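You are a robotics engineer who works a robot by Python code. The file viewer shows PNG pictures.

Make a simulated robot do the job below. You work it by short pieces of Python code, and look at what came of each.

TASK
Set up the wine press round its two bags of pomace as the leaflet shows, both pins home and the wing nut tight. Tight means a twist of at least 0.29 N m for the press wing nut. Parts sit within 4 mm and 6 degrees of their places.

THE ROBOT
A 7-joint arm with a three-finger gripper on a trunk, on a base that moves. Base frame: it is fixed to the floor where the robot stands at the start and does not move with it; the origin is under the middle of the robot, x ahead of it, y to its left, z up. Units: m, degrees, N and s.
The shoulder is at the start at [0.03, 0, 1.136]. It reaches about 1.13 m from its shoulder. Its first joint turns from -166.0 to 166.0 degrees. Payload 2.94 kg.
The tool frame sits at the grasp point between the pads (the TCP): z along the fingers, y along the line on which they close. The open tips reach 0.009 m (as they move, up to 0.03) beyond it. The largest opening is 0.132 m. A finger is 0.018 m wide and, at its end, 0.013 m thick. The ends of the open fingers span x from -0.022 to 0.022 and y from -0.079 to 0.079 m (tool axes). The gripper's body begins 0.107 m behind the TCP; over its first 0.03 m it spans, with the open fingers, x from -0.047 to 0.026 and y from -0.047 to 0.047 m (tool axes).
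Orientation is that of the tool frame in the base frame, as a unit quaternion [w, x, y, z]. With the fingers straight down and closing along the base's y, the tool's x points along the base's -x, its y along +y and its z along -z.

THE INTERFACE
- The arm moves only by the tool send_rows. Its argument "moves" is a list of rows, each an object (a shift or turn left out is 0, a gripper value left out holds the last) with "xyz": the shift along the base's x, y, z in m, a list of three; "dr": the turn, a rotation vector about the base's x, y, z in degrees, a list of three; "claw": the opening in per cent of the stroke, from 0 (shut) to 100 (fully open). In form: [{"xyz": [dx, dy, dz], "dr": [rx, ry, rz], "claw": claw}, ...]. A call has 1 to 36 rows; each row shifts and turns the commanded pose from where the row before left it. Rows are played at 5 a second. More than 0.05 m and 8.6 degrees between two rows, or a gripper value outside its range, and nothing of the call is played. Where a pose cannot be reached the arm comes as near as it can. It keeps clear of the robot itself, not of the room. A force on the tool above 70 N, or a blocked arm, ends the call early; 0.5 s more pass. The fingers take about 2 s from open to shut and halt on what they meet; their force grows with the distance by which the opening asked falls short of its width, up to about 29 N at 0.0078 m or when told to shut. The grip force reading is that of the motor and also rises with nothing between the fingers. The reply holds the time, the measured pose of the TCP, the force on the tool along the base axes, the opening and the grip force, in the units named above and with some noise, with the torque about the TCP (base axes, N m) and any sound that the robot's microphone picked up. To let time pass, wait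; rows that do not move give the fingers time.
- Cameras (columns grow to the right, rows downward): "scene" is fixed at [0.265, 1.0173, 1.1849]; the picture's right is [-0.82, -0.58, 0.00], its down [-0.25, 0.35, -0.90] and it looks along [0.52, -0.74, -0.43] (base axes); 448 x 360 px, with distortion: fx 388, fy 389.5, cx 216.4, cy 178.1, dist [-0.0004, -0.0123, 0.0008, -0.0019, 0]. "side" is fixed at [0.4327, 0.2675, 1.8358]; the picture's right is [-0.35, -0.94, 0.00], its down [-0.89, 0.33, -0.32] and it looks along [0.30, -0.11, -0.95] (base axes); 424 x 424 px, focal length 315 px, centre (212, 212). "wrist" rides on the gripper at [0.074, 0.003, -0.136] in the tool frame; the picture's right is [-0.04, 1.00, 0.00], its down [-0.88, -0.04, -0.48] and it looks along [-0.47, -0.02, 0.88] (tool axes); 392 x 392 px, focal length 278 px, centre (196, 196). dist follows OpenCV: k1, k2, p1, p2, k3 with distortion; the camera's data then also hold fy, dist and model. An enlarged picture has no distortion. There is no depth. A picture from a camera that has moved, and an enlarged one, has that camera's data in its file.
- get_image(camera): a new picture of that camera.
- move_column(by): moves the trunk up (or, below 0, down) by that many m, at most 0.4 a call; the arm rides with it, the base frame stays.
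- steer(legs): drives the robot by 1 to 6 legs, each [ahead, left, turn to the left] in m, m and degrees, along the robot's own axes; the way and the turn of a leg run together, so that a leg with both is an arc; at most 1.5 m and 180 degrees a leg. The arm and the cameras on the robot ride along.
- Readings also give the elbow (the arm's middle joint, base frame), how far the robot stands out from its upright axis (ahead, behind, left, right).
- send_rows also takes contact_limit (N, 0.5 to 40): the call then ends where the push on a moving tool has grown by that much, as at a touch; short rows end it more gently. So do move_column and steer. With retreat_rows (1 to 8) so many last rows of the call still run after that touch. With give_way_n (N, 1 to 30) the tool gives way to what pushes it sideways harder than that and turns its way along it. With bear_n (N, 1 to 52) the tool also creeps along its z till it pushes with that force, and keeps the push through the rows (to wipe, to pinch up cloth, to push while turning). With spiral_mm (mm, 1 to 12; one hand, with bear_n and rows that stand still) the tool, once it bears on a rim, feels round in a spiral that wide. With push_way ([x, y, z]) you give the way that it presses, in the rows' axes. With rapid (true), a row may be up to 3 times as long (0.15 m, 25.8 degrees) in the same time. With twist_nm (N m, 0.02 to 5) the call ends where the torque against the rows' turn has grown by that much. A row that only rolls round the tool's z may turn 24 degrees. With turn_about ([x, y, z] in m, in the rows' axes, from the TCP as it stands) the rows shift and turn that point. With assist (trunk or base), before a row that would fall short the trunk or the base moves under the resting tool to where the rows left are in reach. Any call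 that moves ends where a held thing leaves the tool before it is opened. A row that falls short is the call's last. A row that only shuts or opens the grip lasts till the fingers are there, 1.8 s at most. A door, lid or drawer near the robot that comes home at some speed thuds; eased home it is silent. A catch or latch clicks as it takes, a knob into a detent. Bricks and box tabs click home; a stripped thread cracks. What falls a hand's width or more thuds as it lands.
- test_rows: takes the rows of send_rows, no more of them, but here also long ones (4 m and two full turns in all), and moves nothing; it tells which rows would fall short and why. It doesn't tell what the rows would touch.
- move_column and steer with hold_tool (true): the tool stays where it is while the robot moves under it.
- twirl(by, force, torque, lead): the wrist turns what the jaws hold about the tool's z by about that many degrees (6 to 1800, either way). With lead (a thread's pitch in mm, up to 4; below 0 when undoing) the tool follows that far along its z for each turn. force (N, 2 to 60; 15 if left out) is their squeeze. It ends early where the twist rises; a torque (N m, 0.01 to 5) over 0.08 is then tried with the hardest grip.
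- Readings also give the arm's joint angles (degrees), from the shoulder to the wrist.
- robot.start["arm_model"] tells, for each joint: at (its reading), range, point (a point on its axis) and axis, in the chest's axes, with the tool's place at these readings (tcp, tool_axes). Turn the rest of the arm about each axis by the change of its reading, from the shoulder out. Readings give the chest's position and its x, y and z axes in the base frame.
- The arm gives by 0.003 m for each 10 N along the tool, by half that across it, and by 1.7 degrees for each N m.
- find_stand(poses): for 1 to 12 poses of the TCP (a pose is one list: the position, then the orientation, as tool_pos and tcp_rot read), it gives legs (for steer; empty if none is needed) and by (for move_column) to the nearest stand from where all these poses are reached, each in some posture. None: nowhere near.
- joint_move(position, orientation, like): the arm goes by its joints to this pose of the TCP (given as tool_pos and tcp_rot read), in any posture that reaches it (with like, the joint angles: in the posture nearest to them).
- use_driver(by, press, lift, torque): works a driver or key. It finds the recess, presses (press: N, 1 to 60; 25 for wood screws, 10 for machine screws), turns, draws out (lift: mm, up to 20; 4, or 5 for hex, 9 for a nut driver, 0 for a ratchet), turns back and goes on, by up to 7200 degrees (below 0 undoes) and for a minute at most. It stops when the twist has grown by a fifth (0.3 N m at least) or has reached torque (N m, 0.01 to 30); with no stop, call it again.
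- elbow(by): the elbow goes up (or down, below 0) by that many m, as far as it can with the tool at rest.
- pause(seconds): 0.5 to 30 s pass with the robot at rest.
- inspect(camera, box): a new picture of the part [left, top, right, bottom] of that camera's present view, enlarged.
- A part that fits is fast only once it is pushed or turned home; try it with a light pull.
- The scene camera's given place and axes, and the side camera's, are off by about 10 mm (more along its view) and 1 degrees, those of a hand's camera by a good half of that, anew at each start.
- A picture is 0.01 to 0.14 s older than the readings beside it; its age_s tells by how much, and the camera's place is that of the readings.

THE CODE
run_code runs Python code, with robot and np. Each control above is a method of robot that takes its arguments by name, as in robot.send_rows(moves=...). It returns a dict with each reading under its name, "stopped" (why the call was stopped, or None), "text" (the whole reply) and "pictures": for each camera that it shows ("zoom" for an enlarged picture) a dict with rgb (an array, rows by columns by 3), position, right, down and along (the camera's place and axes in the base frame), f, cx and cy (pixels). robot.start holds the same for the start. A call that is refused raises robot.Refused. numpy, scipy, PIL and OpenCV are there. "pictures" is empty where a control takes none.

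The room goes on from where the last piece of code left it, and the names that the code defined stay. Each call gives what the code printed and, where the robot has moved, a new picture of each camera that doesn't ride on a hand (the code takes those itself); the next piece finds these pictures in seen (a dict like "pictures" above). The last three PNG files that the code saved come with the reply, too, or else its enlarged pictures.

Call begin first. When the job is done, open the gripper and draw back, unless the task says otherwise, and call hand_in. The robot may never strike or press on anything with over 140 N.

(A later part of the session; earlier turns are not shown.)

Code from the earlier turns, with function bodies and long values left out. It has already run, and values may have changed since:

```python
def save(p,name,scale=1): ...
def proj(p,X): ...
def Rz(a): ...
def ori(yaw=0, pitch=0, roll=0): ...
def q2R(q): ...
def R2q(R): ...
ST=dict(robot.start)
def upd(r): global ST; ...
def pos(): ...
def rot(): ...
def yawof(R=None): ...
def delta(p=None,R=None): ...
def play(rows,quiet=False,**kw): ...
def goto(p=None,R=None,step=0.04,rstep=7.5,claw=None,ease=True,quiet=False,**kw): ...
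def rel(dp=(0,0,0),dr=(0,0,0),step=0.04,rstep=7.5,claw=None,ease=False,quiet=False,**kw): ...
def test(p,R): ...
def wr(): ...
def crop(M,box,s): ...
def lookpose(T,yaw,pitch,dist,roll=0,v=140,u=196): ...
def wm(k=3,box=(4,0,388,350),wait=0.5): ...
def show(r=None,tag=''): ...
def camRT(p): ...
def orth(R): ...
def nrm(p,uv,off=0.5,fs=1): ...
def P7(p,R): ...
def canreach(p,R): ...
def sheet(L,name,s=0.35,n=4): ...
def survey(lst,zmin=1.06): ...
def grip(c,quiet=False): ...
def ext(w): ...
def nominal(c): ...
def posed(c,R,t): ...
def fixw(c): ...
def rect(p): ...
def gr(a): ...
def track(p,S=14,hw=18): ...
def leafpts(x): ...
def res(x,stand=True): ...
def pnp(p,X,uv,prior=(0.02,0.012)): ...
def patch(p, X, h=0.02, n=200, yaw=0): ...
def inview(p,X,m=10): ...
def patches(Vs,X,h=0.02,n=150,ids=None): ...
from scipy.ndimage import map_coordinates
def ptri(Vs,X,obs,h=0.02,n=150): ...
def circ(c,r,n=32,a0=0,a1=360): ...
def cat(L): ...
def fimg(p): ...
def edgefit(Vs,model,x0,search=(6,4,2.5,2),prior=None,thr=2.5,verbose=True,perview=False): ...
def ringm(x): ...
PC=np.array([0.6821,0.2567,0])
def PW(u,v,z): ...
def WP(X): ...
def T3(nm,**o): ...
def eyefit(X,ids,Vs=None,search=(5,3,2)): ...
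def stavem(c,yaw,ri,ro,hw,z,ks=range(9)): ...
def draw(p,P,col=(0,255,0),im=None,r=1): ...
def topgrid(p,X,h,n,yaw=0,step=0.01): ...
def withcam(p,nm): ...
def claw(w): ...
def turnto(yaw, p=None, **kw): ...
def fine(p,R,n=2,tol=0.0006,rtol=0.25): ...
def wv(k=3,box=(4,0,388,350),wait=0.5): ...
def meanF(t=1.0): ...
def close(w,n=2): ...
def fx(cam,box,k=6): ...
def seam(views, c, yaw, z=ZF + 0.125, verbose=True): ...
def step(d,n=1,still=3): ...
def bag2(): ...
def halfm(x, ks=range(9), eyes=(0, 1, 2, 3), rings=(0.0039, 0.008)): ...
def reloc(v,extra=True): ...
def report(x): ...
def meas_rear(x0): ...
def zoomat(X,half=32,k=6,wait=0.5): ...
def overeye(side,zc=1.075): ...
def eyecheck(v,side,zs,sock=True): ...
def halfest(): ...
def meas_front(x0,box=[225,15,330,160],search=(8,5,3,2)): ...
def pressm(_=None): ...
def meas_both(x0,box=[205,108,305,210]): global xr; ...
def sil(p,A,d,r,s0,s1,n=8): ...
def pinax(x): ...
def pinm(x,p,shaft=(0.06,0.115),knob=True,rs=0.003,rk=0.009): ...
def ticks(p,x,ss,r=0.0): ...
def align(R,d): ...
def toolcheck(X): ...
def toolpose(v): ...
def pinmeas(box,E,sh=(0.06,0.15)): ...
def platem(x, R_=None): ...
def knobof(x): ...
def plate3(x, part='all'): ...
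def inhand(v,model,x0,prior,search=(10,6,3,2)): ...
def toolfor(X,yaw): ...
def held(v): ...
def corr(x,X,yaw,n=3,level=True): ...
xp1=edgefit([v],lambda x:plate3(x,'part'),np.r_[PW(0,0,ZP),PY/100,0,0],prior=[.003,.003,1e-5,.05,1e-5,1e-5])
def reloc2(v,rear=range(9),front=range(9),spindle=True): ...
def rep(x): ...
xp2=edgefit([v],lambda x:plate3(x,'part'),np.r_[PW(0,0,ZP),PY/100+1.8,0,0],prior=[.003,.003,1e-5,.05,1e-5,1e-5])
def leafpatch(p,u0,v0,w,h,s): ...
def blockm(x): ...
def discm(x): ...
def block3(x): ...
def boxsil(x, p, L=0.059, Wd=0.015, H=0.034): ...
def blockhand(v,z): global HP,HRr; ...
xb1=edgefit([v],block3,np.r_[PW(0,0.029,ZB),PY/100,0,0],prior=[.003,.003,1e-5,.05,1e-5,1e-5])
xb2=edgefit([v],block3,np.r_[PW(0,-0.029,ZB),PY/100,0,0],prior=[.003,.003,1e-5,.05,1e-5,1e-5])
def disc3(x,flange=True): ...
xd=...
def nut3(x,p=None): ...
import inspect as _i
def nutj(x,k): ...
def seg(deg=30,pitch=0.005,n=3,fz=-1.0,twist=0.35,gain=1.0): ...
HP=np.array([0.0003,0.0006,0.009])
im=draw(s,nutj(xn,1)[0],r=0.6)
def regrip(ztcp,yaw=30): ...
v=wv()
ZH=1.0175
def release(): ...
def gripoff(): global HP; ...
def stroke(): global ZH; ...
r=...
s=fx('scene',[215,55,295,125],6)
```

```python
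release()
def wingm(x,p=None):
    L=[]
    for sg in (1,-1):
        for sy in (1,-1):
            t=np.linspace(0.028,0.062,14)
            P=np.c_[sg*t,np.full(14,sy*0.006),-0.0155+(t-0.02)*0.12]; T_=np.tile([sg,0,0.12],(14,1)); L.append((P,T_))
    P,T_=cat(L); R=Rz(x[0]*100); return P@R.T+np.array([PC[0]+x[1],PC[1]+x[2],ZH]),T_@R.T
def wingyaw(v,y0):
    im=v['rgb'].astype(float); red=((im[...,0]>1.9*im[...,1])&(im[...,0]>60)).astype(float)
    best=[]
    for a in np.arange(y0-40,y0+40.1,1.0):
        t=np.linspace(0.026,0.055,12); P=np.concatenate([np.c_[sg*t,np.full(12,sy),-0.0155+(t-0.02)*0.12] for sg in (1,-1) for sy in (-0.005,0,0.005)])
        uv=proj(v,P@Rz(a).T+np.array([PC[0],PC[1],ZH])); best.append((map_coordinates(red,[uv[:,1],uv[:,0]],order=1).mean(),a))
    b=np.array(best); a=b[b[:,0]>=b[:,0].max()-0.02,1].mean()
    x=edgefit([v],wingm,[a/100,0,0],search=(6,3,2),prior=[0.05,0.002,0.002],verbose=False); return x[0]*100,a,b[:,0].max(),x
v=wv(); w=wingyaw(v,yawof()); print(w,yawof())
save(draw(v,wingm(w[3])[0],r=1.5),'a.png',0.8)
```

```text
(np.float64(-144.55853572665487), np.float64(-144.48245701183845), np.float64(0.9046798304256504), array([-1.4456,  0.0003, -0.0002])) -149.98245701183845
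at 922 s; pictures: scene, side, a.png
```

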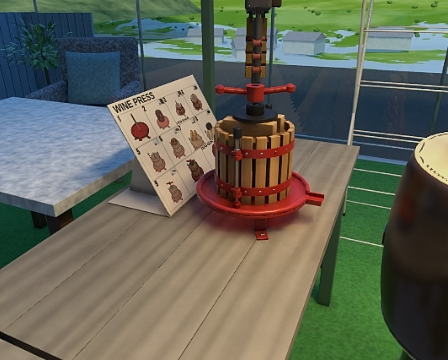

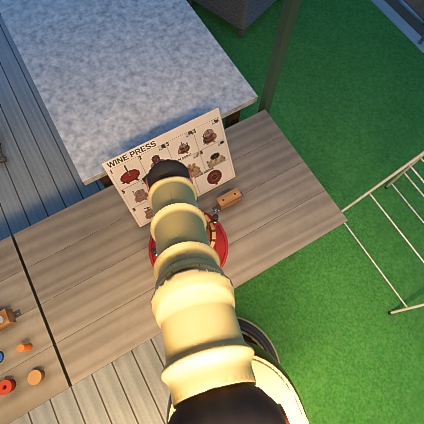

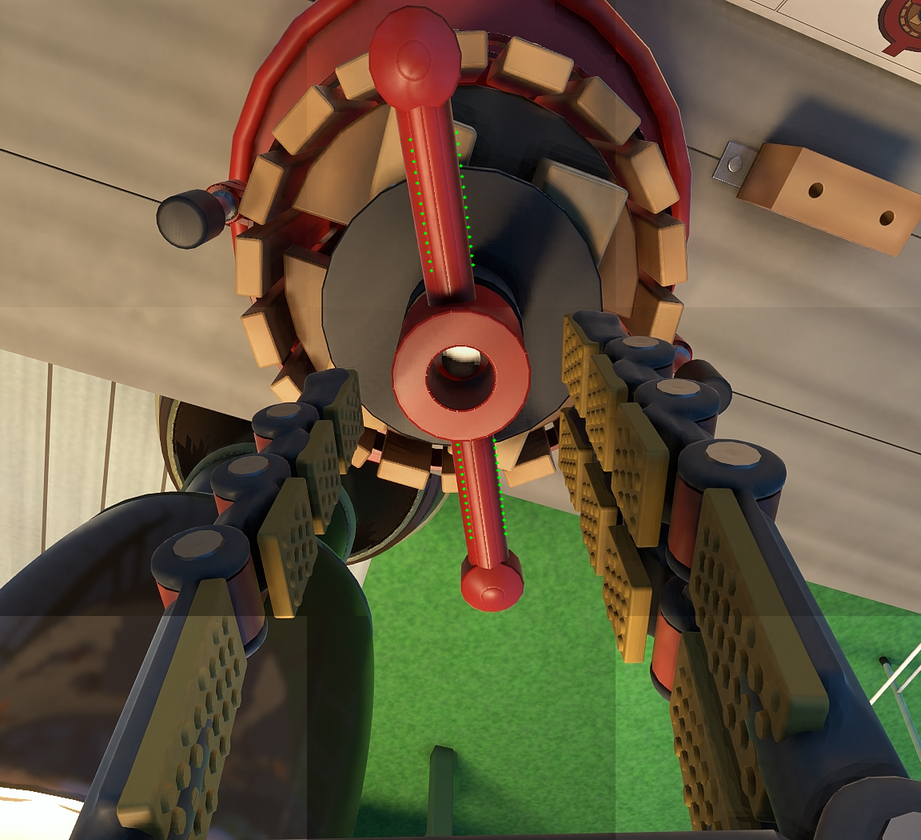

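```python
def stroke2(nseg=6,rel_first=True):
    global ZH
    if rel_first:
        r=release()
        if r['stopped']: return r
    v=wv(2); w=wingyaw(v,yawof()); print('wings',np.round(w[:3],2))
    assert w[2]>0.7 and abs(w[0]-w[1])<4
    y0=w[0]+180
    r=regrip(ZH+0.009,y0)
    if r['stopped']: return r
    gripoff()
    for i in range(nseg):
        r=seg(30,fz=0)
        ZH-=0.005/12
        if r['stopped'] or r['moment'][2]>0.15: return r
    return r
for k in range(3):
    r=stroke2(6,k>0)
    if r['stopped'] or r['moment'][2]>0.15: break
print(ZH)
s=fx('scene',[215,55,295,125],6); save(s,'b.png',1.6)
```

```text
wings [-144.51 -144.48    0.86]
 t 932.5 pos [0.6814, 0.2555, 1.0193] yaw 35.5 z [ 0.001 -0.002 -1.   ] F [1.0, -5.0, 0.0] M [0.04, 0.06, 0.02] w 0.0389 g 28.2 J [6, 2, 31, 100, 1, 48, -42]  ['mean force: [0.67, -2.41, -0.01]']
in hand [-0.0003  0.0007  0.0092] nut-axis [-0.0005  0.0002]
yaw 5.7 [0.6812 0.2559 1.0187] F [-0.6 -2.8  0.9] M [0.07, -0.01, 0.03] J7 -11.9  []
yaw -24.2 [0.6809 0.2561 1.0183] F [0.6 1.  1. ] M [-0.01, 0.02, -0.01] J7 18.0  []
yaw -54.5 [0.6814 0.2569 1.018 ] F [0.9 1.1 0.9] M [0.02, 0.07, -0.04] J7 48.3  []
yaw -84.6 [0.6814 0.2573 1.0176] F [2.2 1.2 0.7] M [0.01, 0.04, -0.08] J7 78.4  []
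yaw -114.3 [0.6824 0.2581 1.0174] F [-1.  -0.9  0.1] M [0.02, 0.07, 0.02] J7 108.1  []
yaw -144.6 [0.6827 0.2582 1.0169] F [-2.2 -0.9  0.2] M [0.02, 0.04, -0.07] J7 138.6  []
wings [-144.41 -144.47    0.92]
 t 954.1 pos [0.6825, 0.2563, 1.018] yaw 35.0 z [ 0.003  0.003 -1.   ] F [-2.1, 2.5, 0.4] M [0.01, 0.03, 0.04] w 0.0386 g 29.2 J [6, 2, 31, 99, 1, 48, -41]  ['mean force: [-2.81, 1.78, 1.38]']
in hand [0.     0.0007 0.0101] nut-axis [-0.0001  0.0004]
yaw 5.4 [0.6823 0.2562 1.0176] F [-3.3  2.8  0.2] M [-0.02, 0.05, 0.04] J7 -11.8  []
yaw -24.7 [0.6816 0.2553 1.0173] F [1.  2.6 0.5] M [0.0, 0.08, 0.01] J7 18.3  []
yaw -54.9 [0.6814 0.2556 1.0169] F [-1.6  0.6 -0.3] M [0.06, 0.08, -0.03] J7 48.6  []
yaw -84.9 [0.6815 0.2564 1.0158] F [ 2.8 -1.4  0.1] M [-0.01, 0.1, 0.03] J7 79.0  []
yaw -114.6 [0.6816 0.2566 1.0154] F [ 1.6  0.4 -0. ] M [0.05, 0.08, 0.0] J7 108.5  []
yaw -144.6 [0.6816 0.2573 1.0156] F [-2.1 -0.3 -0.1] M [0.02, 0.03, -0.04] J7 138.4  []
wings [-143.91 -143.62    0.86]
 t 976.4 pos [0.6826, 0.2569, 1.0137] yaw 36.3 z [-0.002 -0.001 -1.   ] F [-1.9, -0.8, 1.1] M [0.02, 0.07, 0.0] w 0.0389 g 27.7 J [6, 2, 31, 99, 1, 48, -42]  ['mean force: [-1.4, -0.29, 0.9]']
in hand [0.0003 0.0008 0.0086] nut-axis [-0.001   0.0003]
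yaw 6.2 [0.6815 0.2565 1.013 ] F [-0.3  1.7  1.2] M [0.02, 0.05, -0.1] J7 -12.6  []
yaw -24.0 [0.6813 0.2566 1.0126] F [1.3 2.3 0.4] M [0.08, 0.08, 0.0] J7 17.3  []
yaw -54.0 [0.681  0.2568 1.0126] F [ 3.1 -0.2  0.4] M [-0.02, -0.01, -0.02] J7 47.4  []
yaw -83.8 [0.6809 0.2571 1.0122] F [ 4.1 -0.2 -0.2] M [0.05, 0.03, 0.01] J7 77.4  []
yaw -113.9 [0.6811 0.2576 1.0123] F [ 1.3 -2.5  1. ] M [-0.13, -0.13, 0.04] J7 107.5  []
yaw -143.9 [0.6814 0.2579 1.0119] F [ 0.4 -3.3  0.6] M [0.02, 0.04, 0.03] J7 138.0  []
1.0024999999999977
at 985 s; pictures: scene, side, b.png
```

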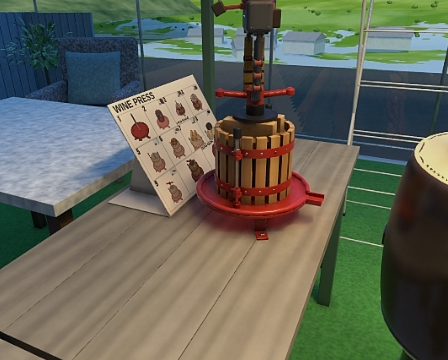

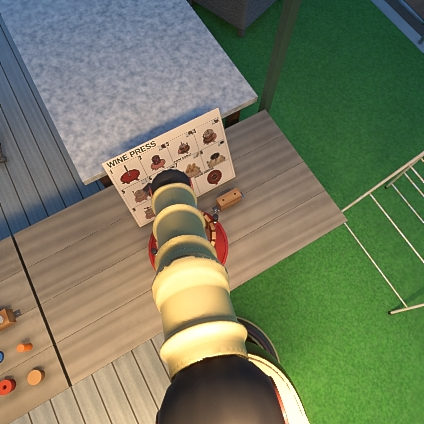

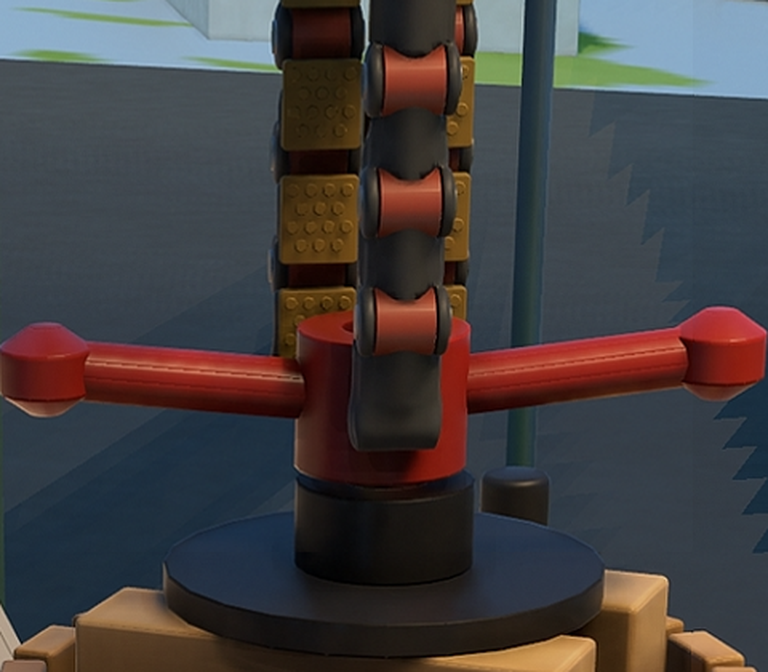

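```python
def meanM(n=4):
    Ms=[np.array(ST['moment'])]
    for i in range(n):
        r=upd(robot.pause(seconds=0.5)); Ms.append(np.array(r['moment']))
    return np.mean(Ms,0)
def stroke3(nseg=12,rel_first=True):
    global ZH
    if rel_first:
        r=release()
        if r['stopped']: return r
    v=wv(2); w=wingyaw(v,yawof()); print('wings',np.round(w[:3],2))
    assert w[2]>0.7 and abs(w[0]-w[1])<4
    r=regrip(ZH+0.009,w[0]+180)
    if r['stopped']: return r
    gripoff()
    for i in range(nseg):
        r=seg(15,fz=0,n=4,twist=0.25)
        ZH-=0.005/24
        if r['stopped'] or r['moment'][2]>0.15: return r
    return r
r=stroke3()
print(ZH, meanM())
s=fx('scene',[215,55,295,125],6); save(s,'b.png',1.6)
```

```text
wings [-142.81 -143.      0.94]
 t 999.9 pos [0.6816, 0.256, 1.0116] yaw 36.8 z [ 0.006 -0.    -1.   ] F [3.4, -1.8, 0.6] M [0.06, 0.02, -0.03] w 0.0384 g 27.8 J [6, 2, 31, 100, 1, 47, -43]  ['mean force: [1.76, -1.23, -0.06]']
in hand [-0.0007  0.0006  0.0091] nut-axis [-0.0001  0.0005]
yaw 22.1 [0.6815 0.2562 1.0114] F [-1.  -0.6 -0.2] M [0.0, 0.05, -0.03] J7 -28.3  []
yaw 7.2 [0.6813 0.2563 1.0112] F [ 2.  -0.4  0.3] M [0.03, 0.0, -0.05] J7 -13.4  []
yaw -8.0 [0.681  0.2563 1.0105] F [-0.5  0.4 -0.2] M [0.01, -0.03, 0.0] J7 1.8  []
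yaw -22.7 [0.6809 0.2566 1.0103] F [-1.7  0.6  0.2] M [0.02, 0.07, -0.03] J7 16.8  []
yaw -38.1 [0.6811 0.2567 1.0102] F [-2.8 -0.2 -0.1] M [0.03, 0.01, 0.01] J7 31.9  []
yaw -52.7 [0.6808 0.257  1.0111] F [ 2.1 -1.5  0. ] M [-0.01, 0.04, 0.07] J7 47.0  []
yaw -68.0 [0.6809 0.2572 1.0109] F [-2.  -0.9  0. ] M [0.07, -0.21, -0.04] J7 62.1  []
yaw -82.9 [0.681  0.2573 1.0107] F [ 1.2 -1.5  0.6] M [-0.06, -0.07, 0.03] J7 77.1  []
yaw -97.9 [0.6818 0.2577 1.0107] F [ 0.3 -2.6 -0.1] M [-0.08, -0.14, 0.04] J7 92.3  []
yaw -112.7 [0.682  0.2578 1.0105] F [1.4 0.4 1.1] M [0.1, 0.15, -0.04] J7 107.0  []
yaw -127.7 [0.6822 0.2579 1.0103] F [-1.2 -1.1  1.2] M [-0.19, -0.12, -0.01] J7 122.2  []
yaw -142.8 [0.6809 0.2578 1.009 ] F [-1.4  0.   0.1] M [-0.19, -0.09, 0.0] J7 136.9  []
0.9999999999999973 [ 0.002  0.046 -0.002]
at 1021 s; pictures: scene, side, b.png
```

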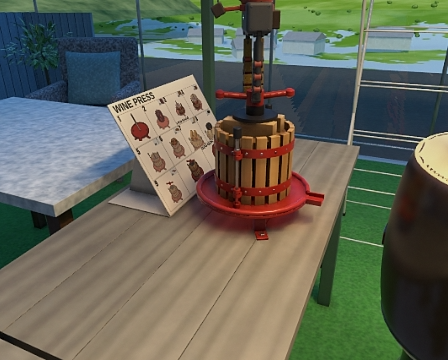

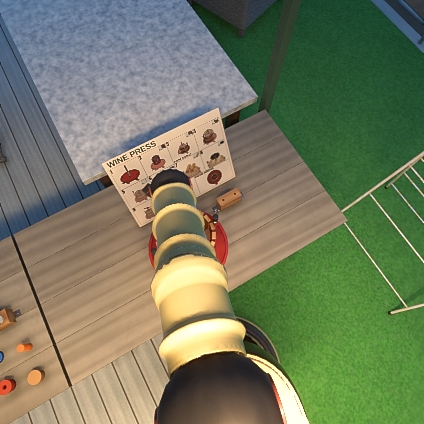

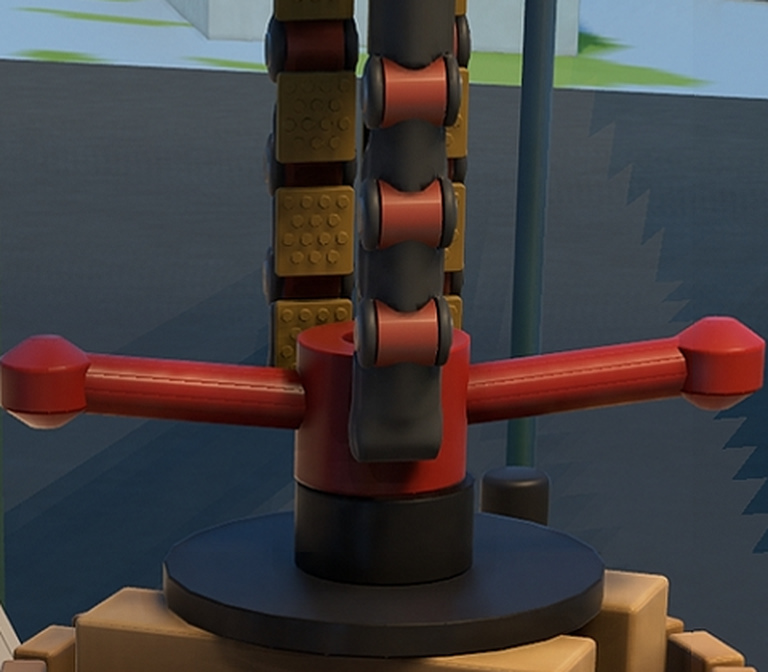

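```python
r=stroke3()
print(ZH, meanM()); print(ST['text'])
s=fx('scene',[215,55,295,125],6); save(s,'b.png',1.6)
v=wv(); save(v,'a.png',0.7)
```

```text
wings [-143.69 -143.02    0.9 ]
 t 1034.2 pos [0.6822, 0.2551, 1.006] yaw 36.6 z [-0.003  0.001 -1.   ] F [-2.8, -0.7, 0.0] M [0.0, 0.03, 0.0] w 0.0387 g 28.0 J [6, 3, 31, 99, 1, 47, -43]  ['mean force: [-1.41, -0.27, 0.07]']
in hand [0.0005 0.0009 0.0067] nut-axis [-0.0005 -0.0009]
yaw 21.6 [0.6819 0.2551 1.0058] F [0.2 2.4 0.8] M [-0.02, 0.06, -0.09] J7 -28.2  []
yaw 6.9 [0.6816 0.2567 1.0079] F [-2.2  0.4  1.4] M [-0.17, 0.07, 0.0] J7 -13.5  []
yaw -8.4 [0.6815 0.2567 1.0077] F [0.8 2.2 0. ] M [0.03, 0.05, -0.01] J7 1.7  []
yaw -23.7 [0.6814 0.2569 1.0075] F [2.7 0.1 0. ] M [0.01, -0.05, 0.07] J7 17.1  []
yaw -38.3 [0.6813 0.2569 1.0065] F [ 3.1 -0.   0.2] M [-0.07, -0.01, 0.15] J7 31.8  []
yaw -53.0 [0.681  0.2573 1.0065] F [2.2 1.4 0.1] M [0.03, -0.08, 0.21] J7 46.4  []
0.9987499999999971 [ 0.012 -0.034  0.184]
t: 1046.2
tool_pos: [0.681, 0.2573, 1.0065]
tcp_rot: [0.004, 0.447, 0.894, 0.003]
ft_force: [1.5, 2.2, 0.4]
mean force: [1.86, 2.21, -0.01]
moment: [0.0, -0.01, 0.18]
width: 0.0387
gripper_force: 28.2
joint angles: [5.9, 2.0, 31.5, 100.2, 1.7, 46.1, 46.4]
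elbow: [0.3602, 0.2673, 1.5263]
trunk travel left (down, up): [-0.203, 0.337]
robot x, y, heading: [0.1658, 0.2771, 0.3]
stands out: [0.57, 0.294, 0.315, 0.269]
chest position: [0.1568, 0.3008, 1.1412]
chest axes: [[1.0, 0.007, 0.0054], [-0.0069, 0.9998, -0.018], [-0.0056, 0.018, 0.9998]]
at 1047 s; pictures: scene, side, b.png, a.png
```

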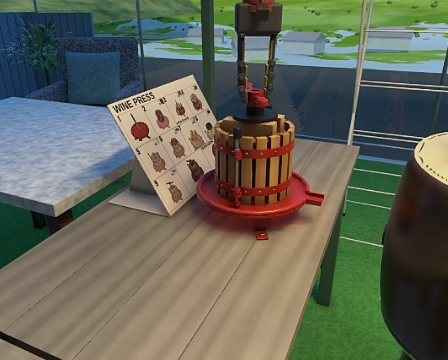

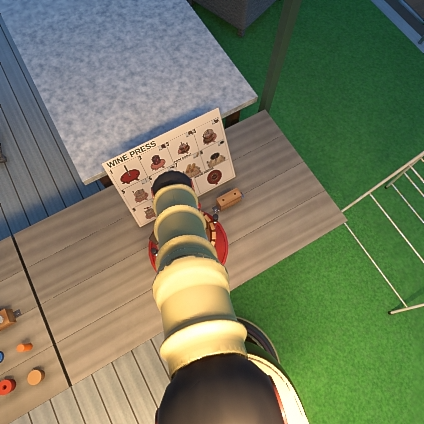

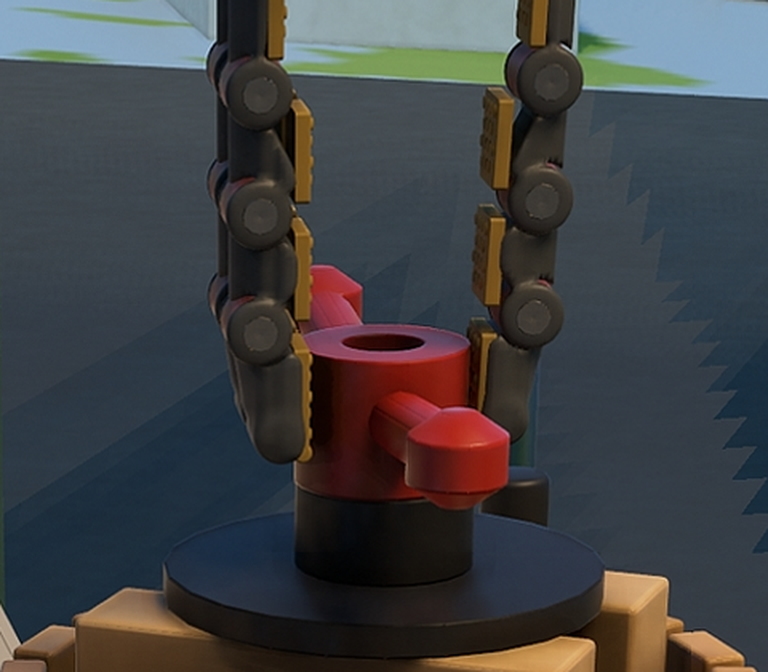

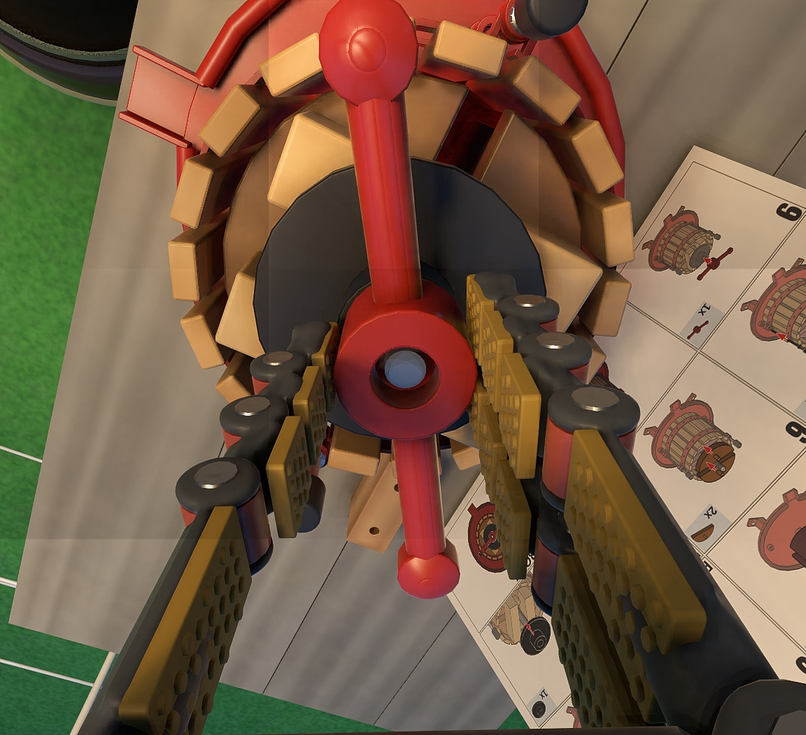

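```python
def wangle():
    v=wv(2); return wingyaw(v,yawof())[0]
print('wing',wangle())
for i in range(10):
    r=seg(5,fz=0,n=3,twist=0.3)
    M=meanM(2); print('   Mz %.3f wing %.1f'%(M[2],wangle()))
    if r['stopped'] or M[2]>0.36: break
s=fx('scene',[215,55,295,125],6); save(s,'b.png',1.6)
v=wv(); save(v,'a.png',0.7)
```

```text
wing -49.67076590883816
yaw -57.9 [0.6812 0.2578 1.0068] F [1.  2.4 0.4] M [0.07, 0.02, 0.23] J7 51.2  []
   Mz 0.210 wing -49.4
yaw -63.2 [0.6814 0.2583 1.0067] F [-0.2  4.9  0.4] M [0.19, -0.04, 0.21] J7 56.6  []
   Mz 0.190 wing -50.0
yaw -68.1 [0.6814 0.2575 1.0077] F [1.6 2.3 0. ] M [0.0, 0.16, 0.32] J7 61.7  []
   Mz 0.287 wing -53.3
 t 1058.0 pos [0.6814, 0.2574, 1.0077] yaw -69.2 z [ 0.007 -0.    -1.   ] F [0.9, 2.6, 0.5] M [0.04, 0.05, -0.18] w 0.0383 g 27.3 J [6, 2, 32, 100, 2, 46, 63] STOP:stopped in row 3: the torque grew by the amount asked; the commanded pose is now the measured one ['stopped in row 3: the torque grew by the amount asked; the commanded pose is now the measured one']
yaw -69.2 [0.6814 0.2574 1.0077] F [0.9 2.6 0.5] M [0.04, 0.05, -0.18] J7 62.8 stopped in row 3: the torque grew by the amount asked; the commanded pose is now the measured one []
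   Mz -0.153 wing -54.8
at 1060 s; pictures: scene, side, b.png, a.png
```

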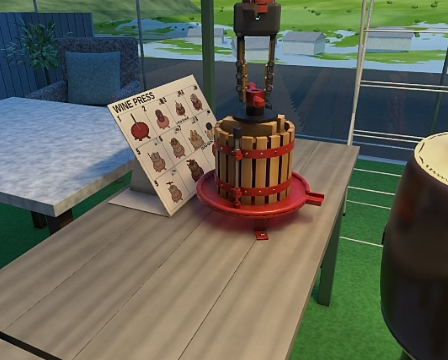

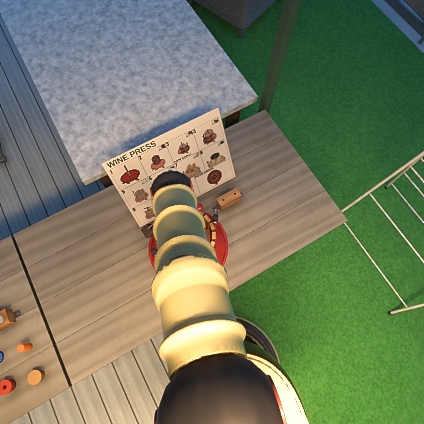

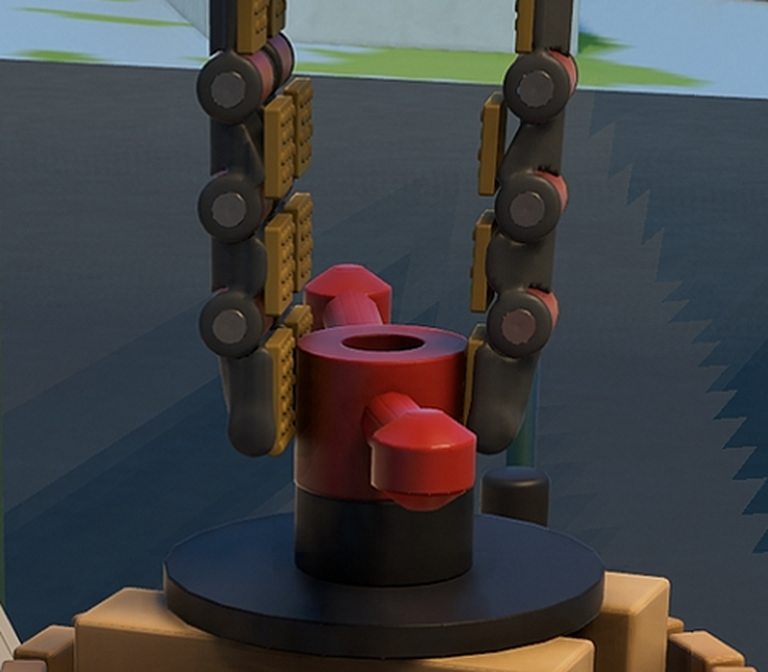

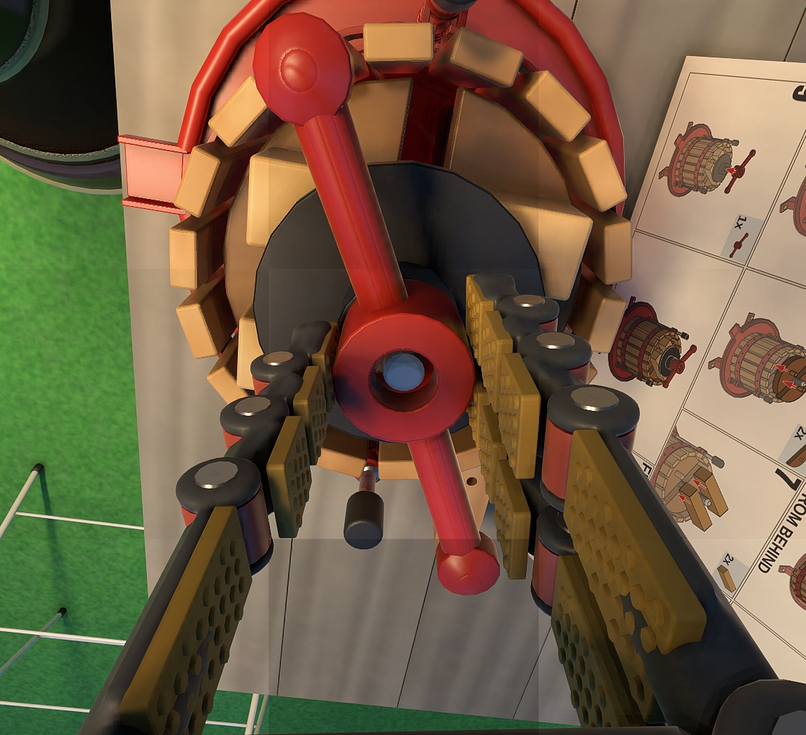

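```python
print(ST['text'])
for i in range(16):
    r=play([{'dr':[0,0,-0.15]},{},{},{}],quiet=True)
    M=meanM(1); print('yaw %.2f Mz %.3f'%(yawof(),M[2]),M.round(2),ST['mean force'],pos(),[l for l in r['text'].split('\n') if 'sound' in l or 'hear' in l or 'crack' in l])
    if r['stopped'] or M[2]>0.40: break
print(meanM(4),wangle())
```

```text
t: 1060.0
tool_pos: [0.6814, 0.2574, 1.0077]
tcp_rot: [0.003, 0.567, 0.824, 0.004]
ft_force: [0.8, 1.5, 0.1]
mean force: [1.29, 2.31, 0.04]
moment: [0.08, -0.11, -0.16]
width: 0.0383
gripper_force: 27.9
joint angles: [5.7, 2.1, 31.5, 100.1, 1.5, 46.3, 62.7]
elbow: [0.3593, 0.2647, 1.5252]
trunk travel left (down, up): [-0.203, 0.337]
robot x, y, heading: [0.1658, 0.2771, 0.3]
stands out: [0.57, 0.294, 0.315, 0.269]
chest position: [0.1579, 0.3009, 1.1397]
chest axes: [[1.0, 0.007, 0.0055], [-0.0069, 0.9998, -0.018], [-0.0056, 0.018, 0.9998]]
yaw -69.06 Mz -0.085 [ 0.11 -0.16 -0.08] [1.43, 2.15, 0.1] [0.6813 0.2574 1.0077] []
yaw -68.97 Mz -0.105 [ 0.06  0.06 -0.11] [1.08, 2.56, 0.15] [0.6813 0.2574 1.0077] []
yaw -68.97 Mz 0.015 [0.02 0.12 0.02] [0.96, 2.44, -0.27] [0.6813 0.2574 1.0077] []
yaw -69.06 Mz 0.280 [0.02 0.04 0.28] [1.25, 1.94, -0.08] [0.6813 0.2574 1.0077] []
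yaw -69.06 Mz 0.245 [0.04 0.09 0.24] [1.77, 2.17, -0.15] [0.6813 0.2574 1.0077] []
yaw -69.06 Mz 0.200 [0.08 0.02 0.2 ] [1.47, 2.16, 0.3] [0.6813 0.2574 1.0077] []
yaw -69.06 Mz 0.285 [0.04 0.04 0.28] [1.56, 2.82, 0.03] [0.6813 0.2574 1.0077] []
yaw -69.22 Mz 0.265 [-0.01  0.06  0.26] [1.96, 2.54, -0.1] [0.6813 0.2574 1.0077] []
yaw -69.64 Mz 0.400 [0.06 0.06 0.4 ] [1.53, 2.39, 0.22] [0.6813 0.2575 1.0077] []
yaw -69.80 Mz 0.335 [0.04 0.05 0.34] [1.06, 2.54, -0.22] [0.6813 0.2575 1.0077] []
yaw -69.89 Mz 0.185 [0.01 0.04 0.18] [1.79, 2.2, -0.19] [0.6813 0.2575 1.0077] []
yaw -69.89 Mz 0.230 [0.07 0.04 0.23] [1.69, 2.81, -0.22] [0.6813 0.2575 1.0077] []
yaw -69.96 Mz 0.350 [0.05 0.06 0.35] [1.53, 2.32, -0.04] [0.6813 0.2575 1.0077] []
yaw -70.05 Mz 0.235 [-0.02  0.06  0.24] [1.6, 2.18, 0.22] [0.6813 0.2575 1.0077] []
yaw -70.46 Mz 0.325 [0.   0.08 0.32] [1.41, 2.02, -0.06] [0.6813 0.2575 1.0077] []
yaw -70.62 Mz 0.305 [0.02 0.04 0.3 ] [2.01, 2.48, 0.4] [0.6813 0.2575 1.0077] []
[0.064 0.072 0.28 ] -55.88038914060829
at 1085 s; pictures: scene, side, 2194_zoom.png, 2195_zoom.png, 2196_zoom.png
```

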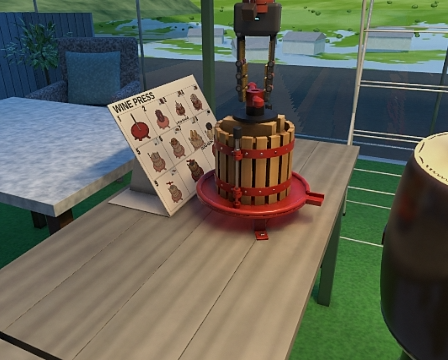

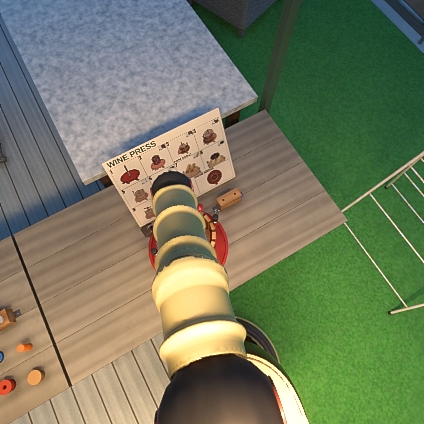

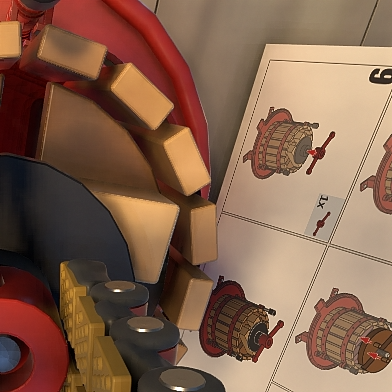

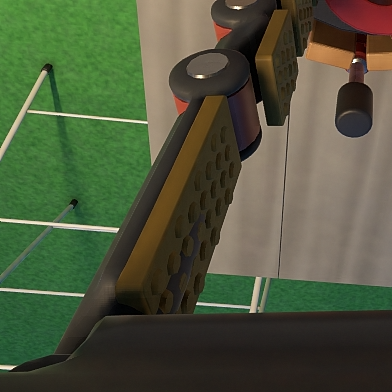

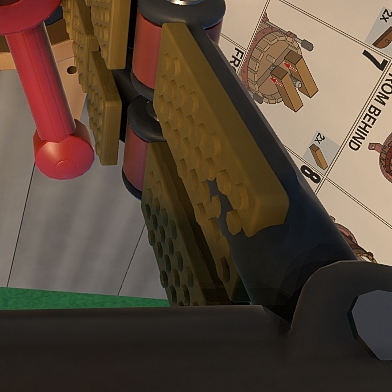

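```python
for i in range(10):
    Fm=np.array(ST['mean force']); c=np.r_[np.clip(Fm[:2]*0.00005,-0.0002,0.0002),-0.00002]
    r=play([{'dr':[0,0,-0.5],'xyz':(c/3).tolist()}]*3+[{},{},{}],quiet=True,twist_nm=0.7)
    m0=r['moment'][2]
    M=meanM(3); print('yaw %.2f m0 %.2f Mz %.3f wing %.1f'%(yawof(),m0,M[2],wangle()),M.round(2),ST['mean force'],ST['width'],[l for l in r['text'].split('\n') if 'sound' in l or 'hear' in l or 'crack' in l])
    if r['stopped'] or M[2]>0.43: break
s=fx('scene',[215,55,295,125],6); save(s,'b.png',1.6)
v=wv(); save(v,'a.png',0.7)
```

```text
yaw -72.02 m0 0.40 Mz 0.338 wing -56.5 [ 0.02 -0.06  0.34] [1.4, 1.4, 0.14] 0.0383 []
yaw -73.33 m0 0.48 Mz 0.412 wing -57.7 [0.05 0.02 0.41] [1.58, 1.95, -0.05] 0.0383 []
yaw -74.89 m0 0.48 Mz 0.447 wing -58.9 [ 0.06 -0.11  0.45] [0.49, 3.06, 0.67] 0.0388 []
at 1096 s; pictures: scene, side, b.png, a.png
```

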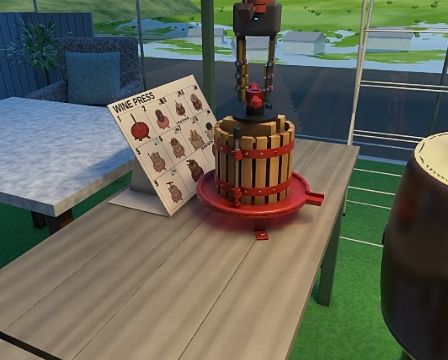

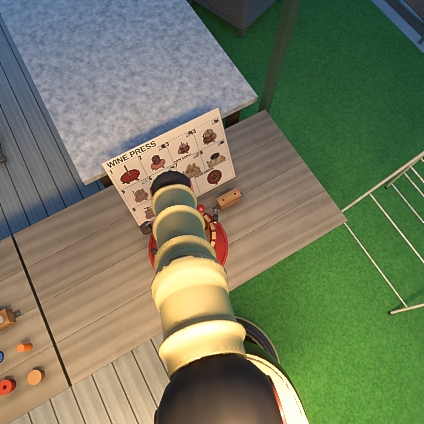

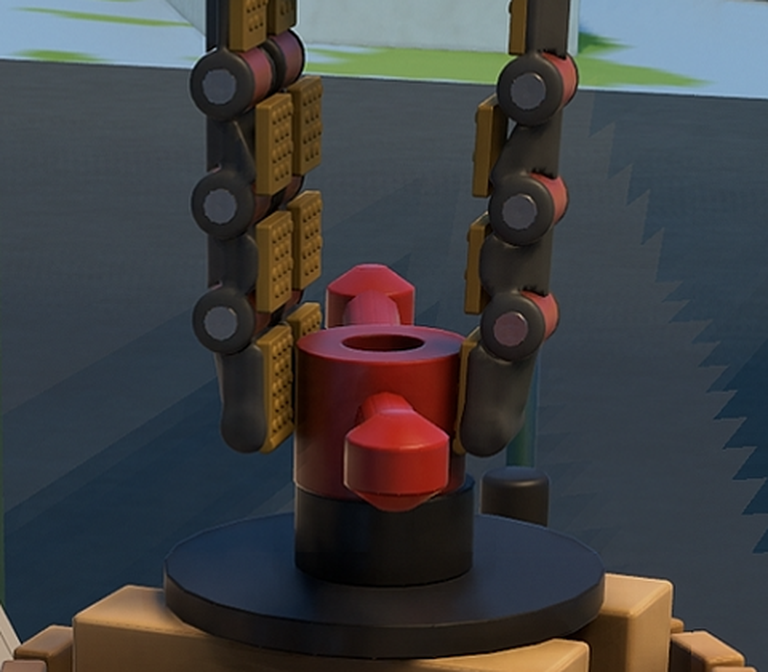

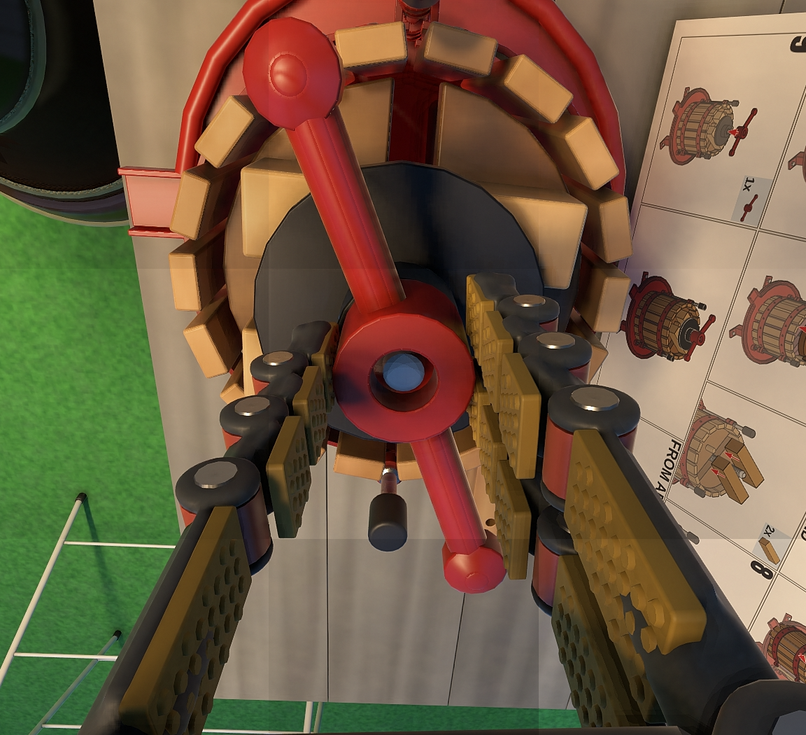

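```python
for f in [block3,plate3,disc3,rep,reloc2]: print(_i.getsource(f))
print(xb1,xb2,xp1,xp2,xd,sep='\n')
im=draw(v,block3(xb1)[0],r=1.2); im=draw(v,block3(xb2)[0],im=im,r=1.2)
im=draw(v,plate3(xp1)[0],(255,255,0),im,r=1.2); im=draw(v,plate3(xp2)[0],(255,255,0),im,r=1.2)
save(im[0:750,200:950],'a.png',1.5)
s=fx('scene',[205,90,305,150],6)
im=draw(s,block3(xb1)[0],r=0.6); im=draw(s,block3(xb2)[0],im=im,r=0.6); save(im,'b.png',2)
```

```text
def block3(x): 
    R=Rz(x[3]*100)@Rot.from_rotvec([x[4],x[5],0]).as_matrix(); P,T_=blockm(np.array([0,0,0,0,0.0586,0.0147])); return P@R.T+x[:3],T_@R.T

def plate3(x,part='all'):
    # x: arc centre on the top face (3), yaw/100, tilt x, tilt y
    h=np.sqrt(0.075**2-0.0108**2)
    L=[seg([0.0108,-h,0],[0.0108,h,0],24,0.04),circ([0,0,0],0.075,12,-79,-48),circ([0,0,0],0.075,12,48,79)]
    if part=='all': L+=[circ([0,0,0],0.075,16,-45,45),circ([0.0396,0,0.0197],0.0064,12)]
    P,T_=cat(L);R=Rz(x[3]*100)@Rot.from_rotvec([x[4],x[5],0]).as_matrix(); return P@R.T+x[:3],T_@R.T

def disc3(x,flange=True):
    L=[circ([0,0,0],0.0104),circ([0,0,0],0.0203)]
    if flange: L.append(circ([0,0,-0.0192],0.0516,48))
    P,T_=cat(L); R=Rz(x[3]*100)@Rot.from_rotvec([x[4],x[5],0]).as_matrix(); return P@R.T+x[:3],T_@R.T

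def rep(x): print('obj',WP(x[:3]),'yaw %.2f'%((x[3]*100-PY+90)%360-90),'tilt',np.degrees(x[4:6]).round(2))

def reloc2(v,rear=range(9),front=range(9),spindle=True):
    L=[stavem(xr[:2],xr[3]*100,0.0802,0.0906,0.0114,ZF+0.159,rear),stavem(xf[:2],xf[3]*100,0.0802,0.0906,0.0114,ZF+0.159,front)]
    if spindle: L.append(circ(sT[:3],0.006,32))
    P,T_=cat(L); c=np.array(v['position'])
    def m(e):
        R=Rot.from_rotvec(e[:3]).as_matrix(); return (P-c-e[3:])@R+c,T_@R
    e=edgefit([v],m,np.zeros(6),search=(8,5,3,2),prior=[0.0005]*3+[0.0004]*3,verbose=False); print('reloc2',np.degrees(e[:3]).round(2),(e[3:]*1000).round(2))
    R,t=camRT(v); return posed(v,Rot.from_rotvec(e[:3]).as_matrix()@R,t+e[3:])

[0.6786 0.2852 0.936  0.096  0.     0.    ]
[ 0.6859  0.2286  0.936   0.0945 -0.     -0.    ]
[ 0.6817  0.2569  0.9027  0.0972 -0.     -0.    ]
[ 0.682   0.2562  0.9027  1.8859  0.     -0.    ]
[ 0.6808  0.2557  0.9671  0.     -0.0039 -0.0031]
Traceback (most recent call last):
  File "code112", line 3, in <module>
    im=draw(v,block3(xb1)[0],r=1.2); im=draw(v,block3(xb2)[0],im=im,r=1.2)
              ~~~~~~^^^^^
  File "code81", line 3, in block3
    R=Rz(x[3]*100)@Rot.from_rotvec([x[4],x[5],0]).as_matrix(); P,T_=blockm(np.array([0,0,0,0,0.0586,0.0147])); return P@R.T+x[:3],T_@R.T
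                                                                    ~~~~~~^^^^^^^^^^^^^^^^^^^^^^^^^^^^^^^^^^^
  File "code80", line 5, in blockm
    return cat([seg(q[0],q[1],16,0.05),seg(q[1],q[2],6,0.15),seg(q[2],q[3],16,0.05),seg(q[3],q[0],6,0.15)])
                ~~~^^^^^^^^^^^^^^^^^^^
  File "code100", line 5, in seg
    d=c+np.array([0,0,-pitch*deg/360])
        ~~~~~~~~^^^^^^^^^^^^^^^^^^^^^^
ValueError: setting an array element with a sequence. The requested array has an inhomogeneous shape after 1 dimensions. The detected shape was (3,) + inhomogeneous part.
at 1096 s; pictures: none, as the robot has not moved
```

```python
turnseg=seg
def seg(a,b,n=10,m=0.05):
    a=np.array(a,float);b=np.array(b,float); t=np.linspace(m,1-m,n)[:,None]; d=(b-a)/np.linalg.norm(b-a)
    return a+(b-a)*t,np.tile(d,(n,1))
im=draw(v,block3(xb1)[0],r=1.2); im=draw(v,block3(xb2)[0],im=im,r=1.2)
im=draw(v,plate3(xp1)[0],(255,255,0),im,r=1.2); im=draw(v,plate3(xp2)[0],(255,255,0),im,r=1.2)
save(im[0:750,200:950],'a.png',1.5)
s=fx('scene',[205,90,305,150],6)
im=draw(s,block3(xb1)[0],r=0.6); im=draw(s,block3(xb2)[0],im=im,r=0.6); save(im,'b.png',2)
```

```text
at 1096 s; pictures: a.png, b.png
```

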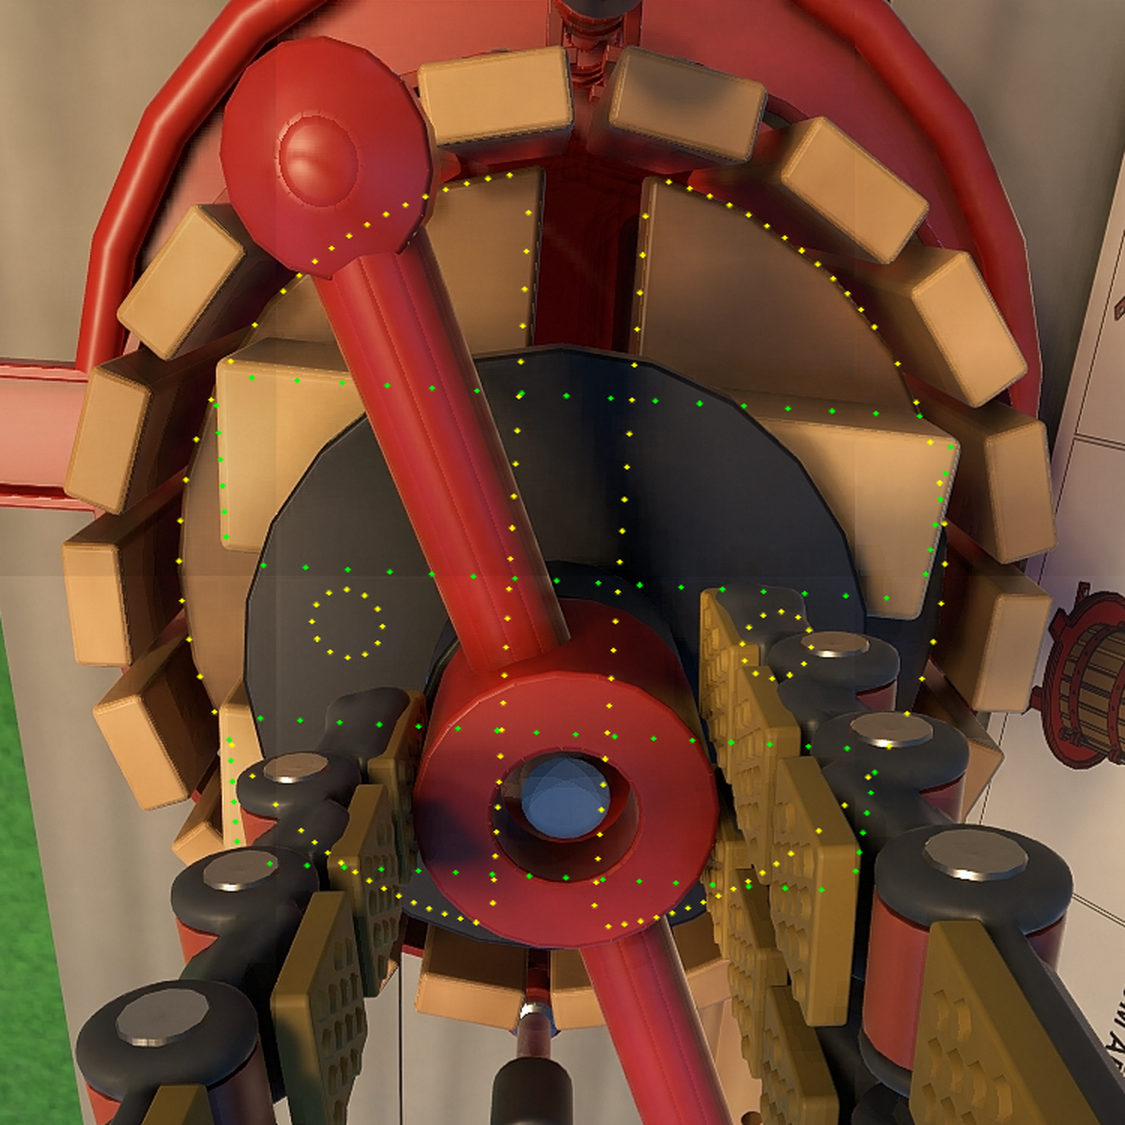

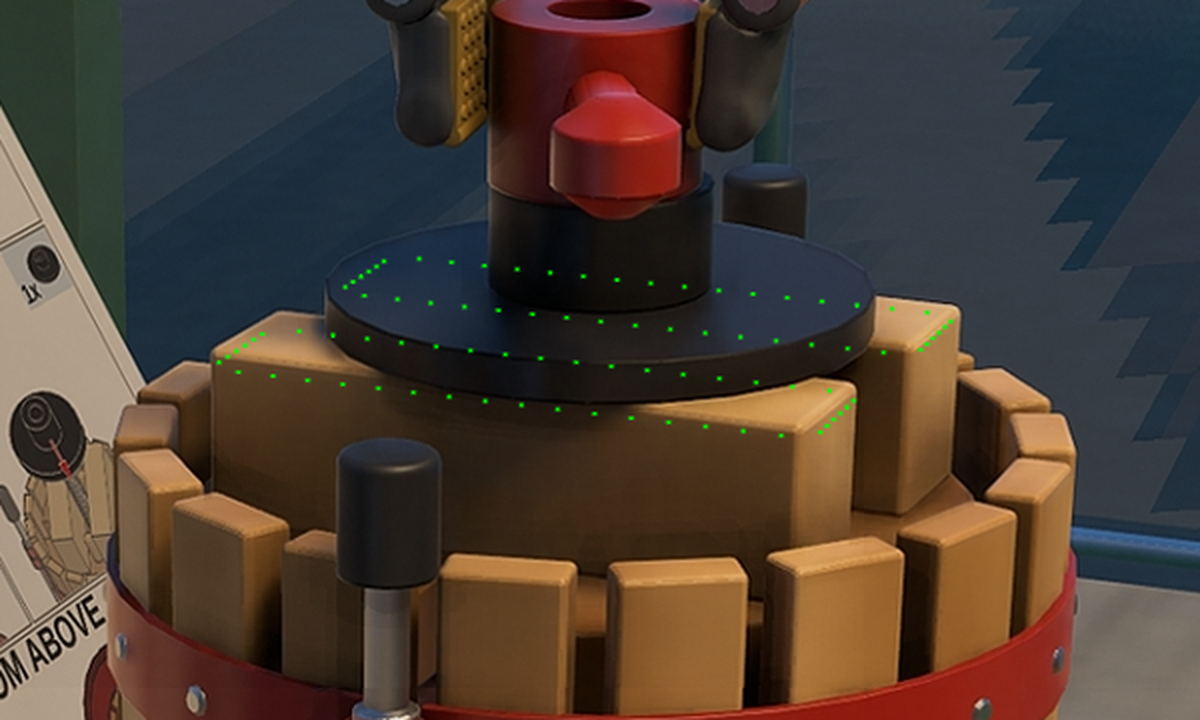

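```python
print(meanM(3))
play([{'dr':[0,0,0.2]},{'dr':[0,0,0.2]},{},{}])
play([{'claw':claw(0.058)},{},{},{}])
rel([0,0,0.04],step=0.012,ease=True)
rel([0,0,0.03],step=0.02,ease=True)
play([{'claw':100},{}])
v=wv(); print('wing',wingyaw(v,-59)[:3])
save(v,'a.png',1)
s=fx('scene',[205,75,305,150],6); save(s,'b.png',2)
```

```text
[ 0.0875 -0.1175  0.32  ]
 t 1098.5 pos [0.6815, 0.2576, 1.0077] yaw -75.1 z [ 0.011  0.001 -1.   ] F [4.4, 3.8, -0.3] M [0.08, 0.09, 0.08] w 0.0388 g 27.7 J [6, 2, 32, 100, 2, 46, 69]  ['mean force: [3.3, 3.81, 0.02]']
 t 1100.5 pos [0.6812, 0.2574, 1.0076] yaw -75.1 z [ 0.014  0.002 -1.   ] F [0.1, -0.1, -0.5] M [0.0, -0.01, -0.03] w 0.0583 g 0.1 J [6, 2, 32, 100, 2, 46, 69]  ['mean force: [0.7, 0.92, -0.64]']
 t 1102.2 pos [0.6804, 0.2584, 1.0481] yaw -75.1 z [ 0.014  0.002 -1.   ] F [0.2, 0.2, -0.2] M [0.0, 0.04, 0.03] w 0.0583 g 0.1 J [6, 0, 29, 100, 1, 51, 69]  
 t 1103.6 pos [0.6805, 0.2585, 1.0783] yaw -75.1 z [ 0.014  0.002 -1.   ] F [0.7, 0.4, -0.4] M [-0.01, 0.0, -0.01] w 0.0583 g 0.2 J [6, -1, 27, 99, 1, 55, 69]  
 t 1105.6 pos [0.6804, 0.258, 1.0779] yaw -75.1 z [ 0.01 -0.   -1.  ] F [0.3, 0.1, -0.8] M [0.01, 0.0, 0.04] w 0.1317 g 0.1 J [6, -1, 27, 99, 1, 55, 69]  ['mean force: [-0.16, -0.16, -0.28]']
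wing (np.float64(-58.88928715242845), np.float64(-59.0), np.float64(1.0))
at 1106 s; pictures: scene, side, a.png, b.png
```

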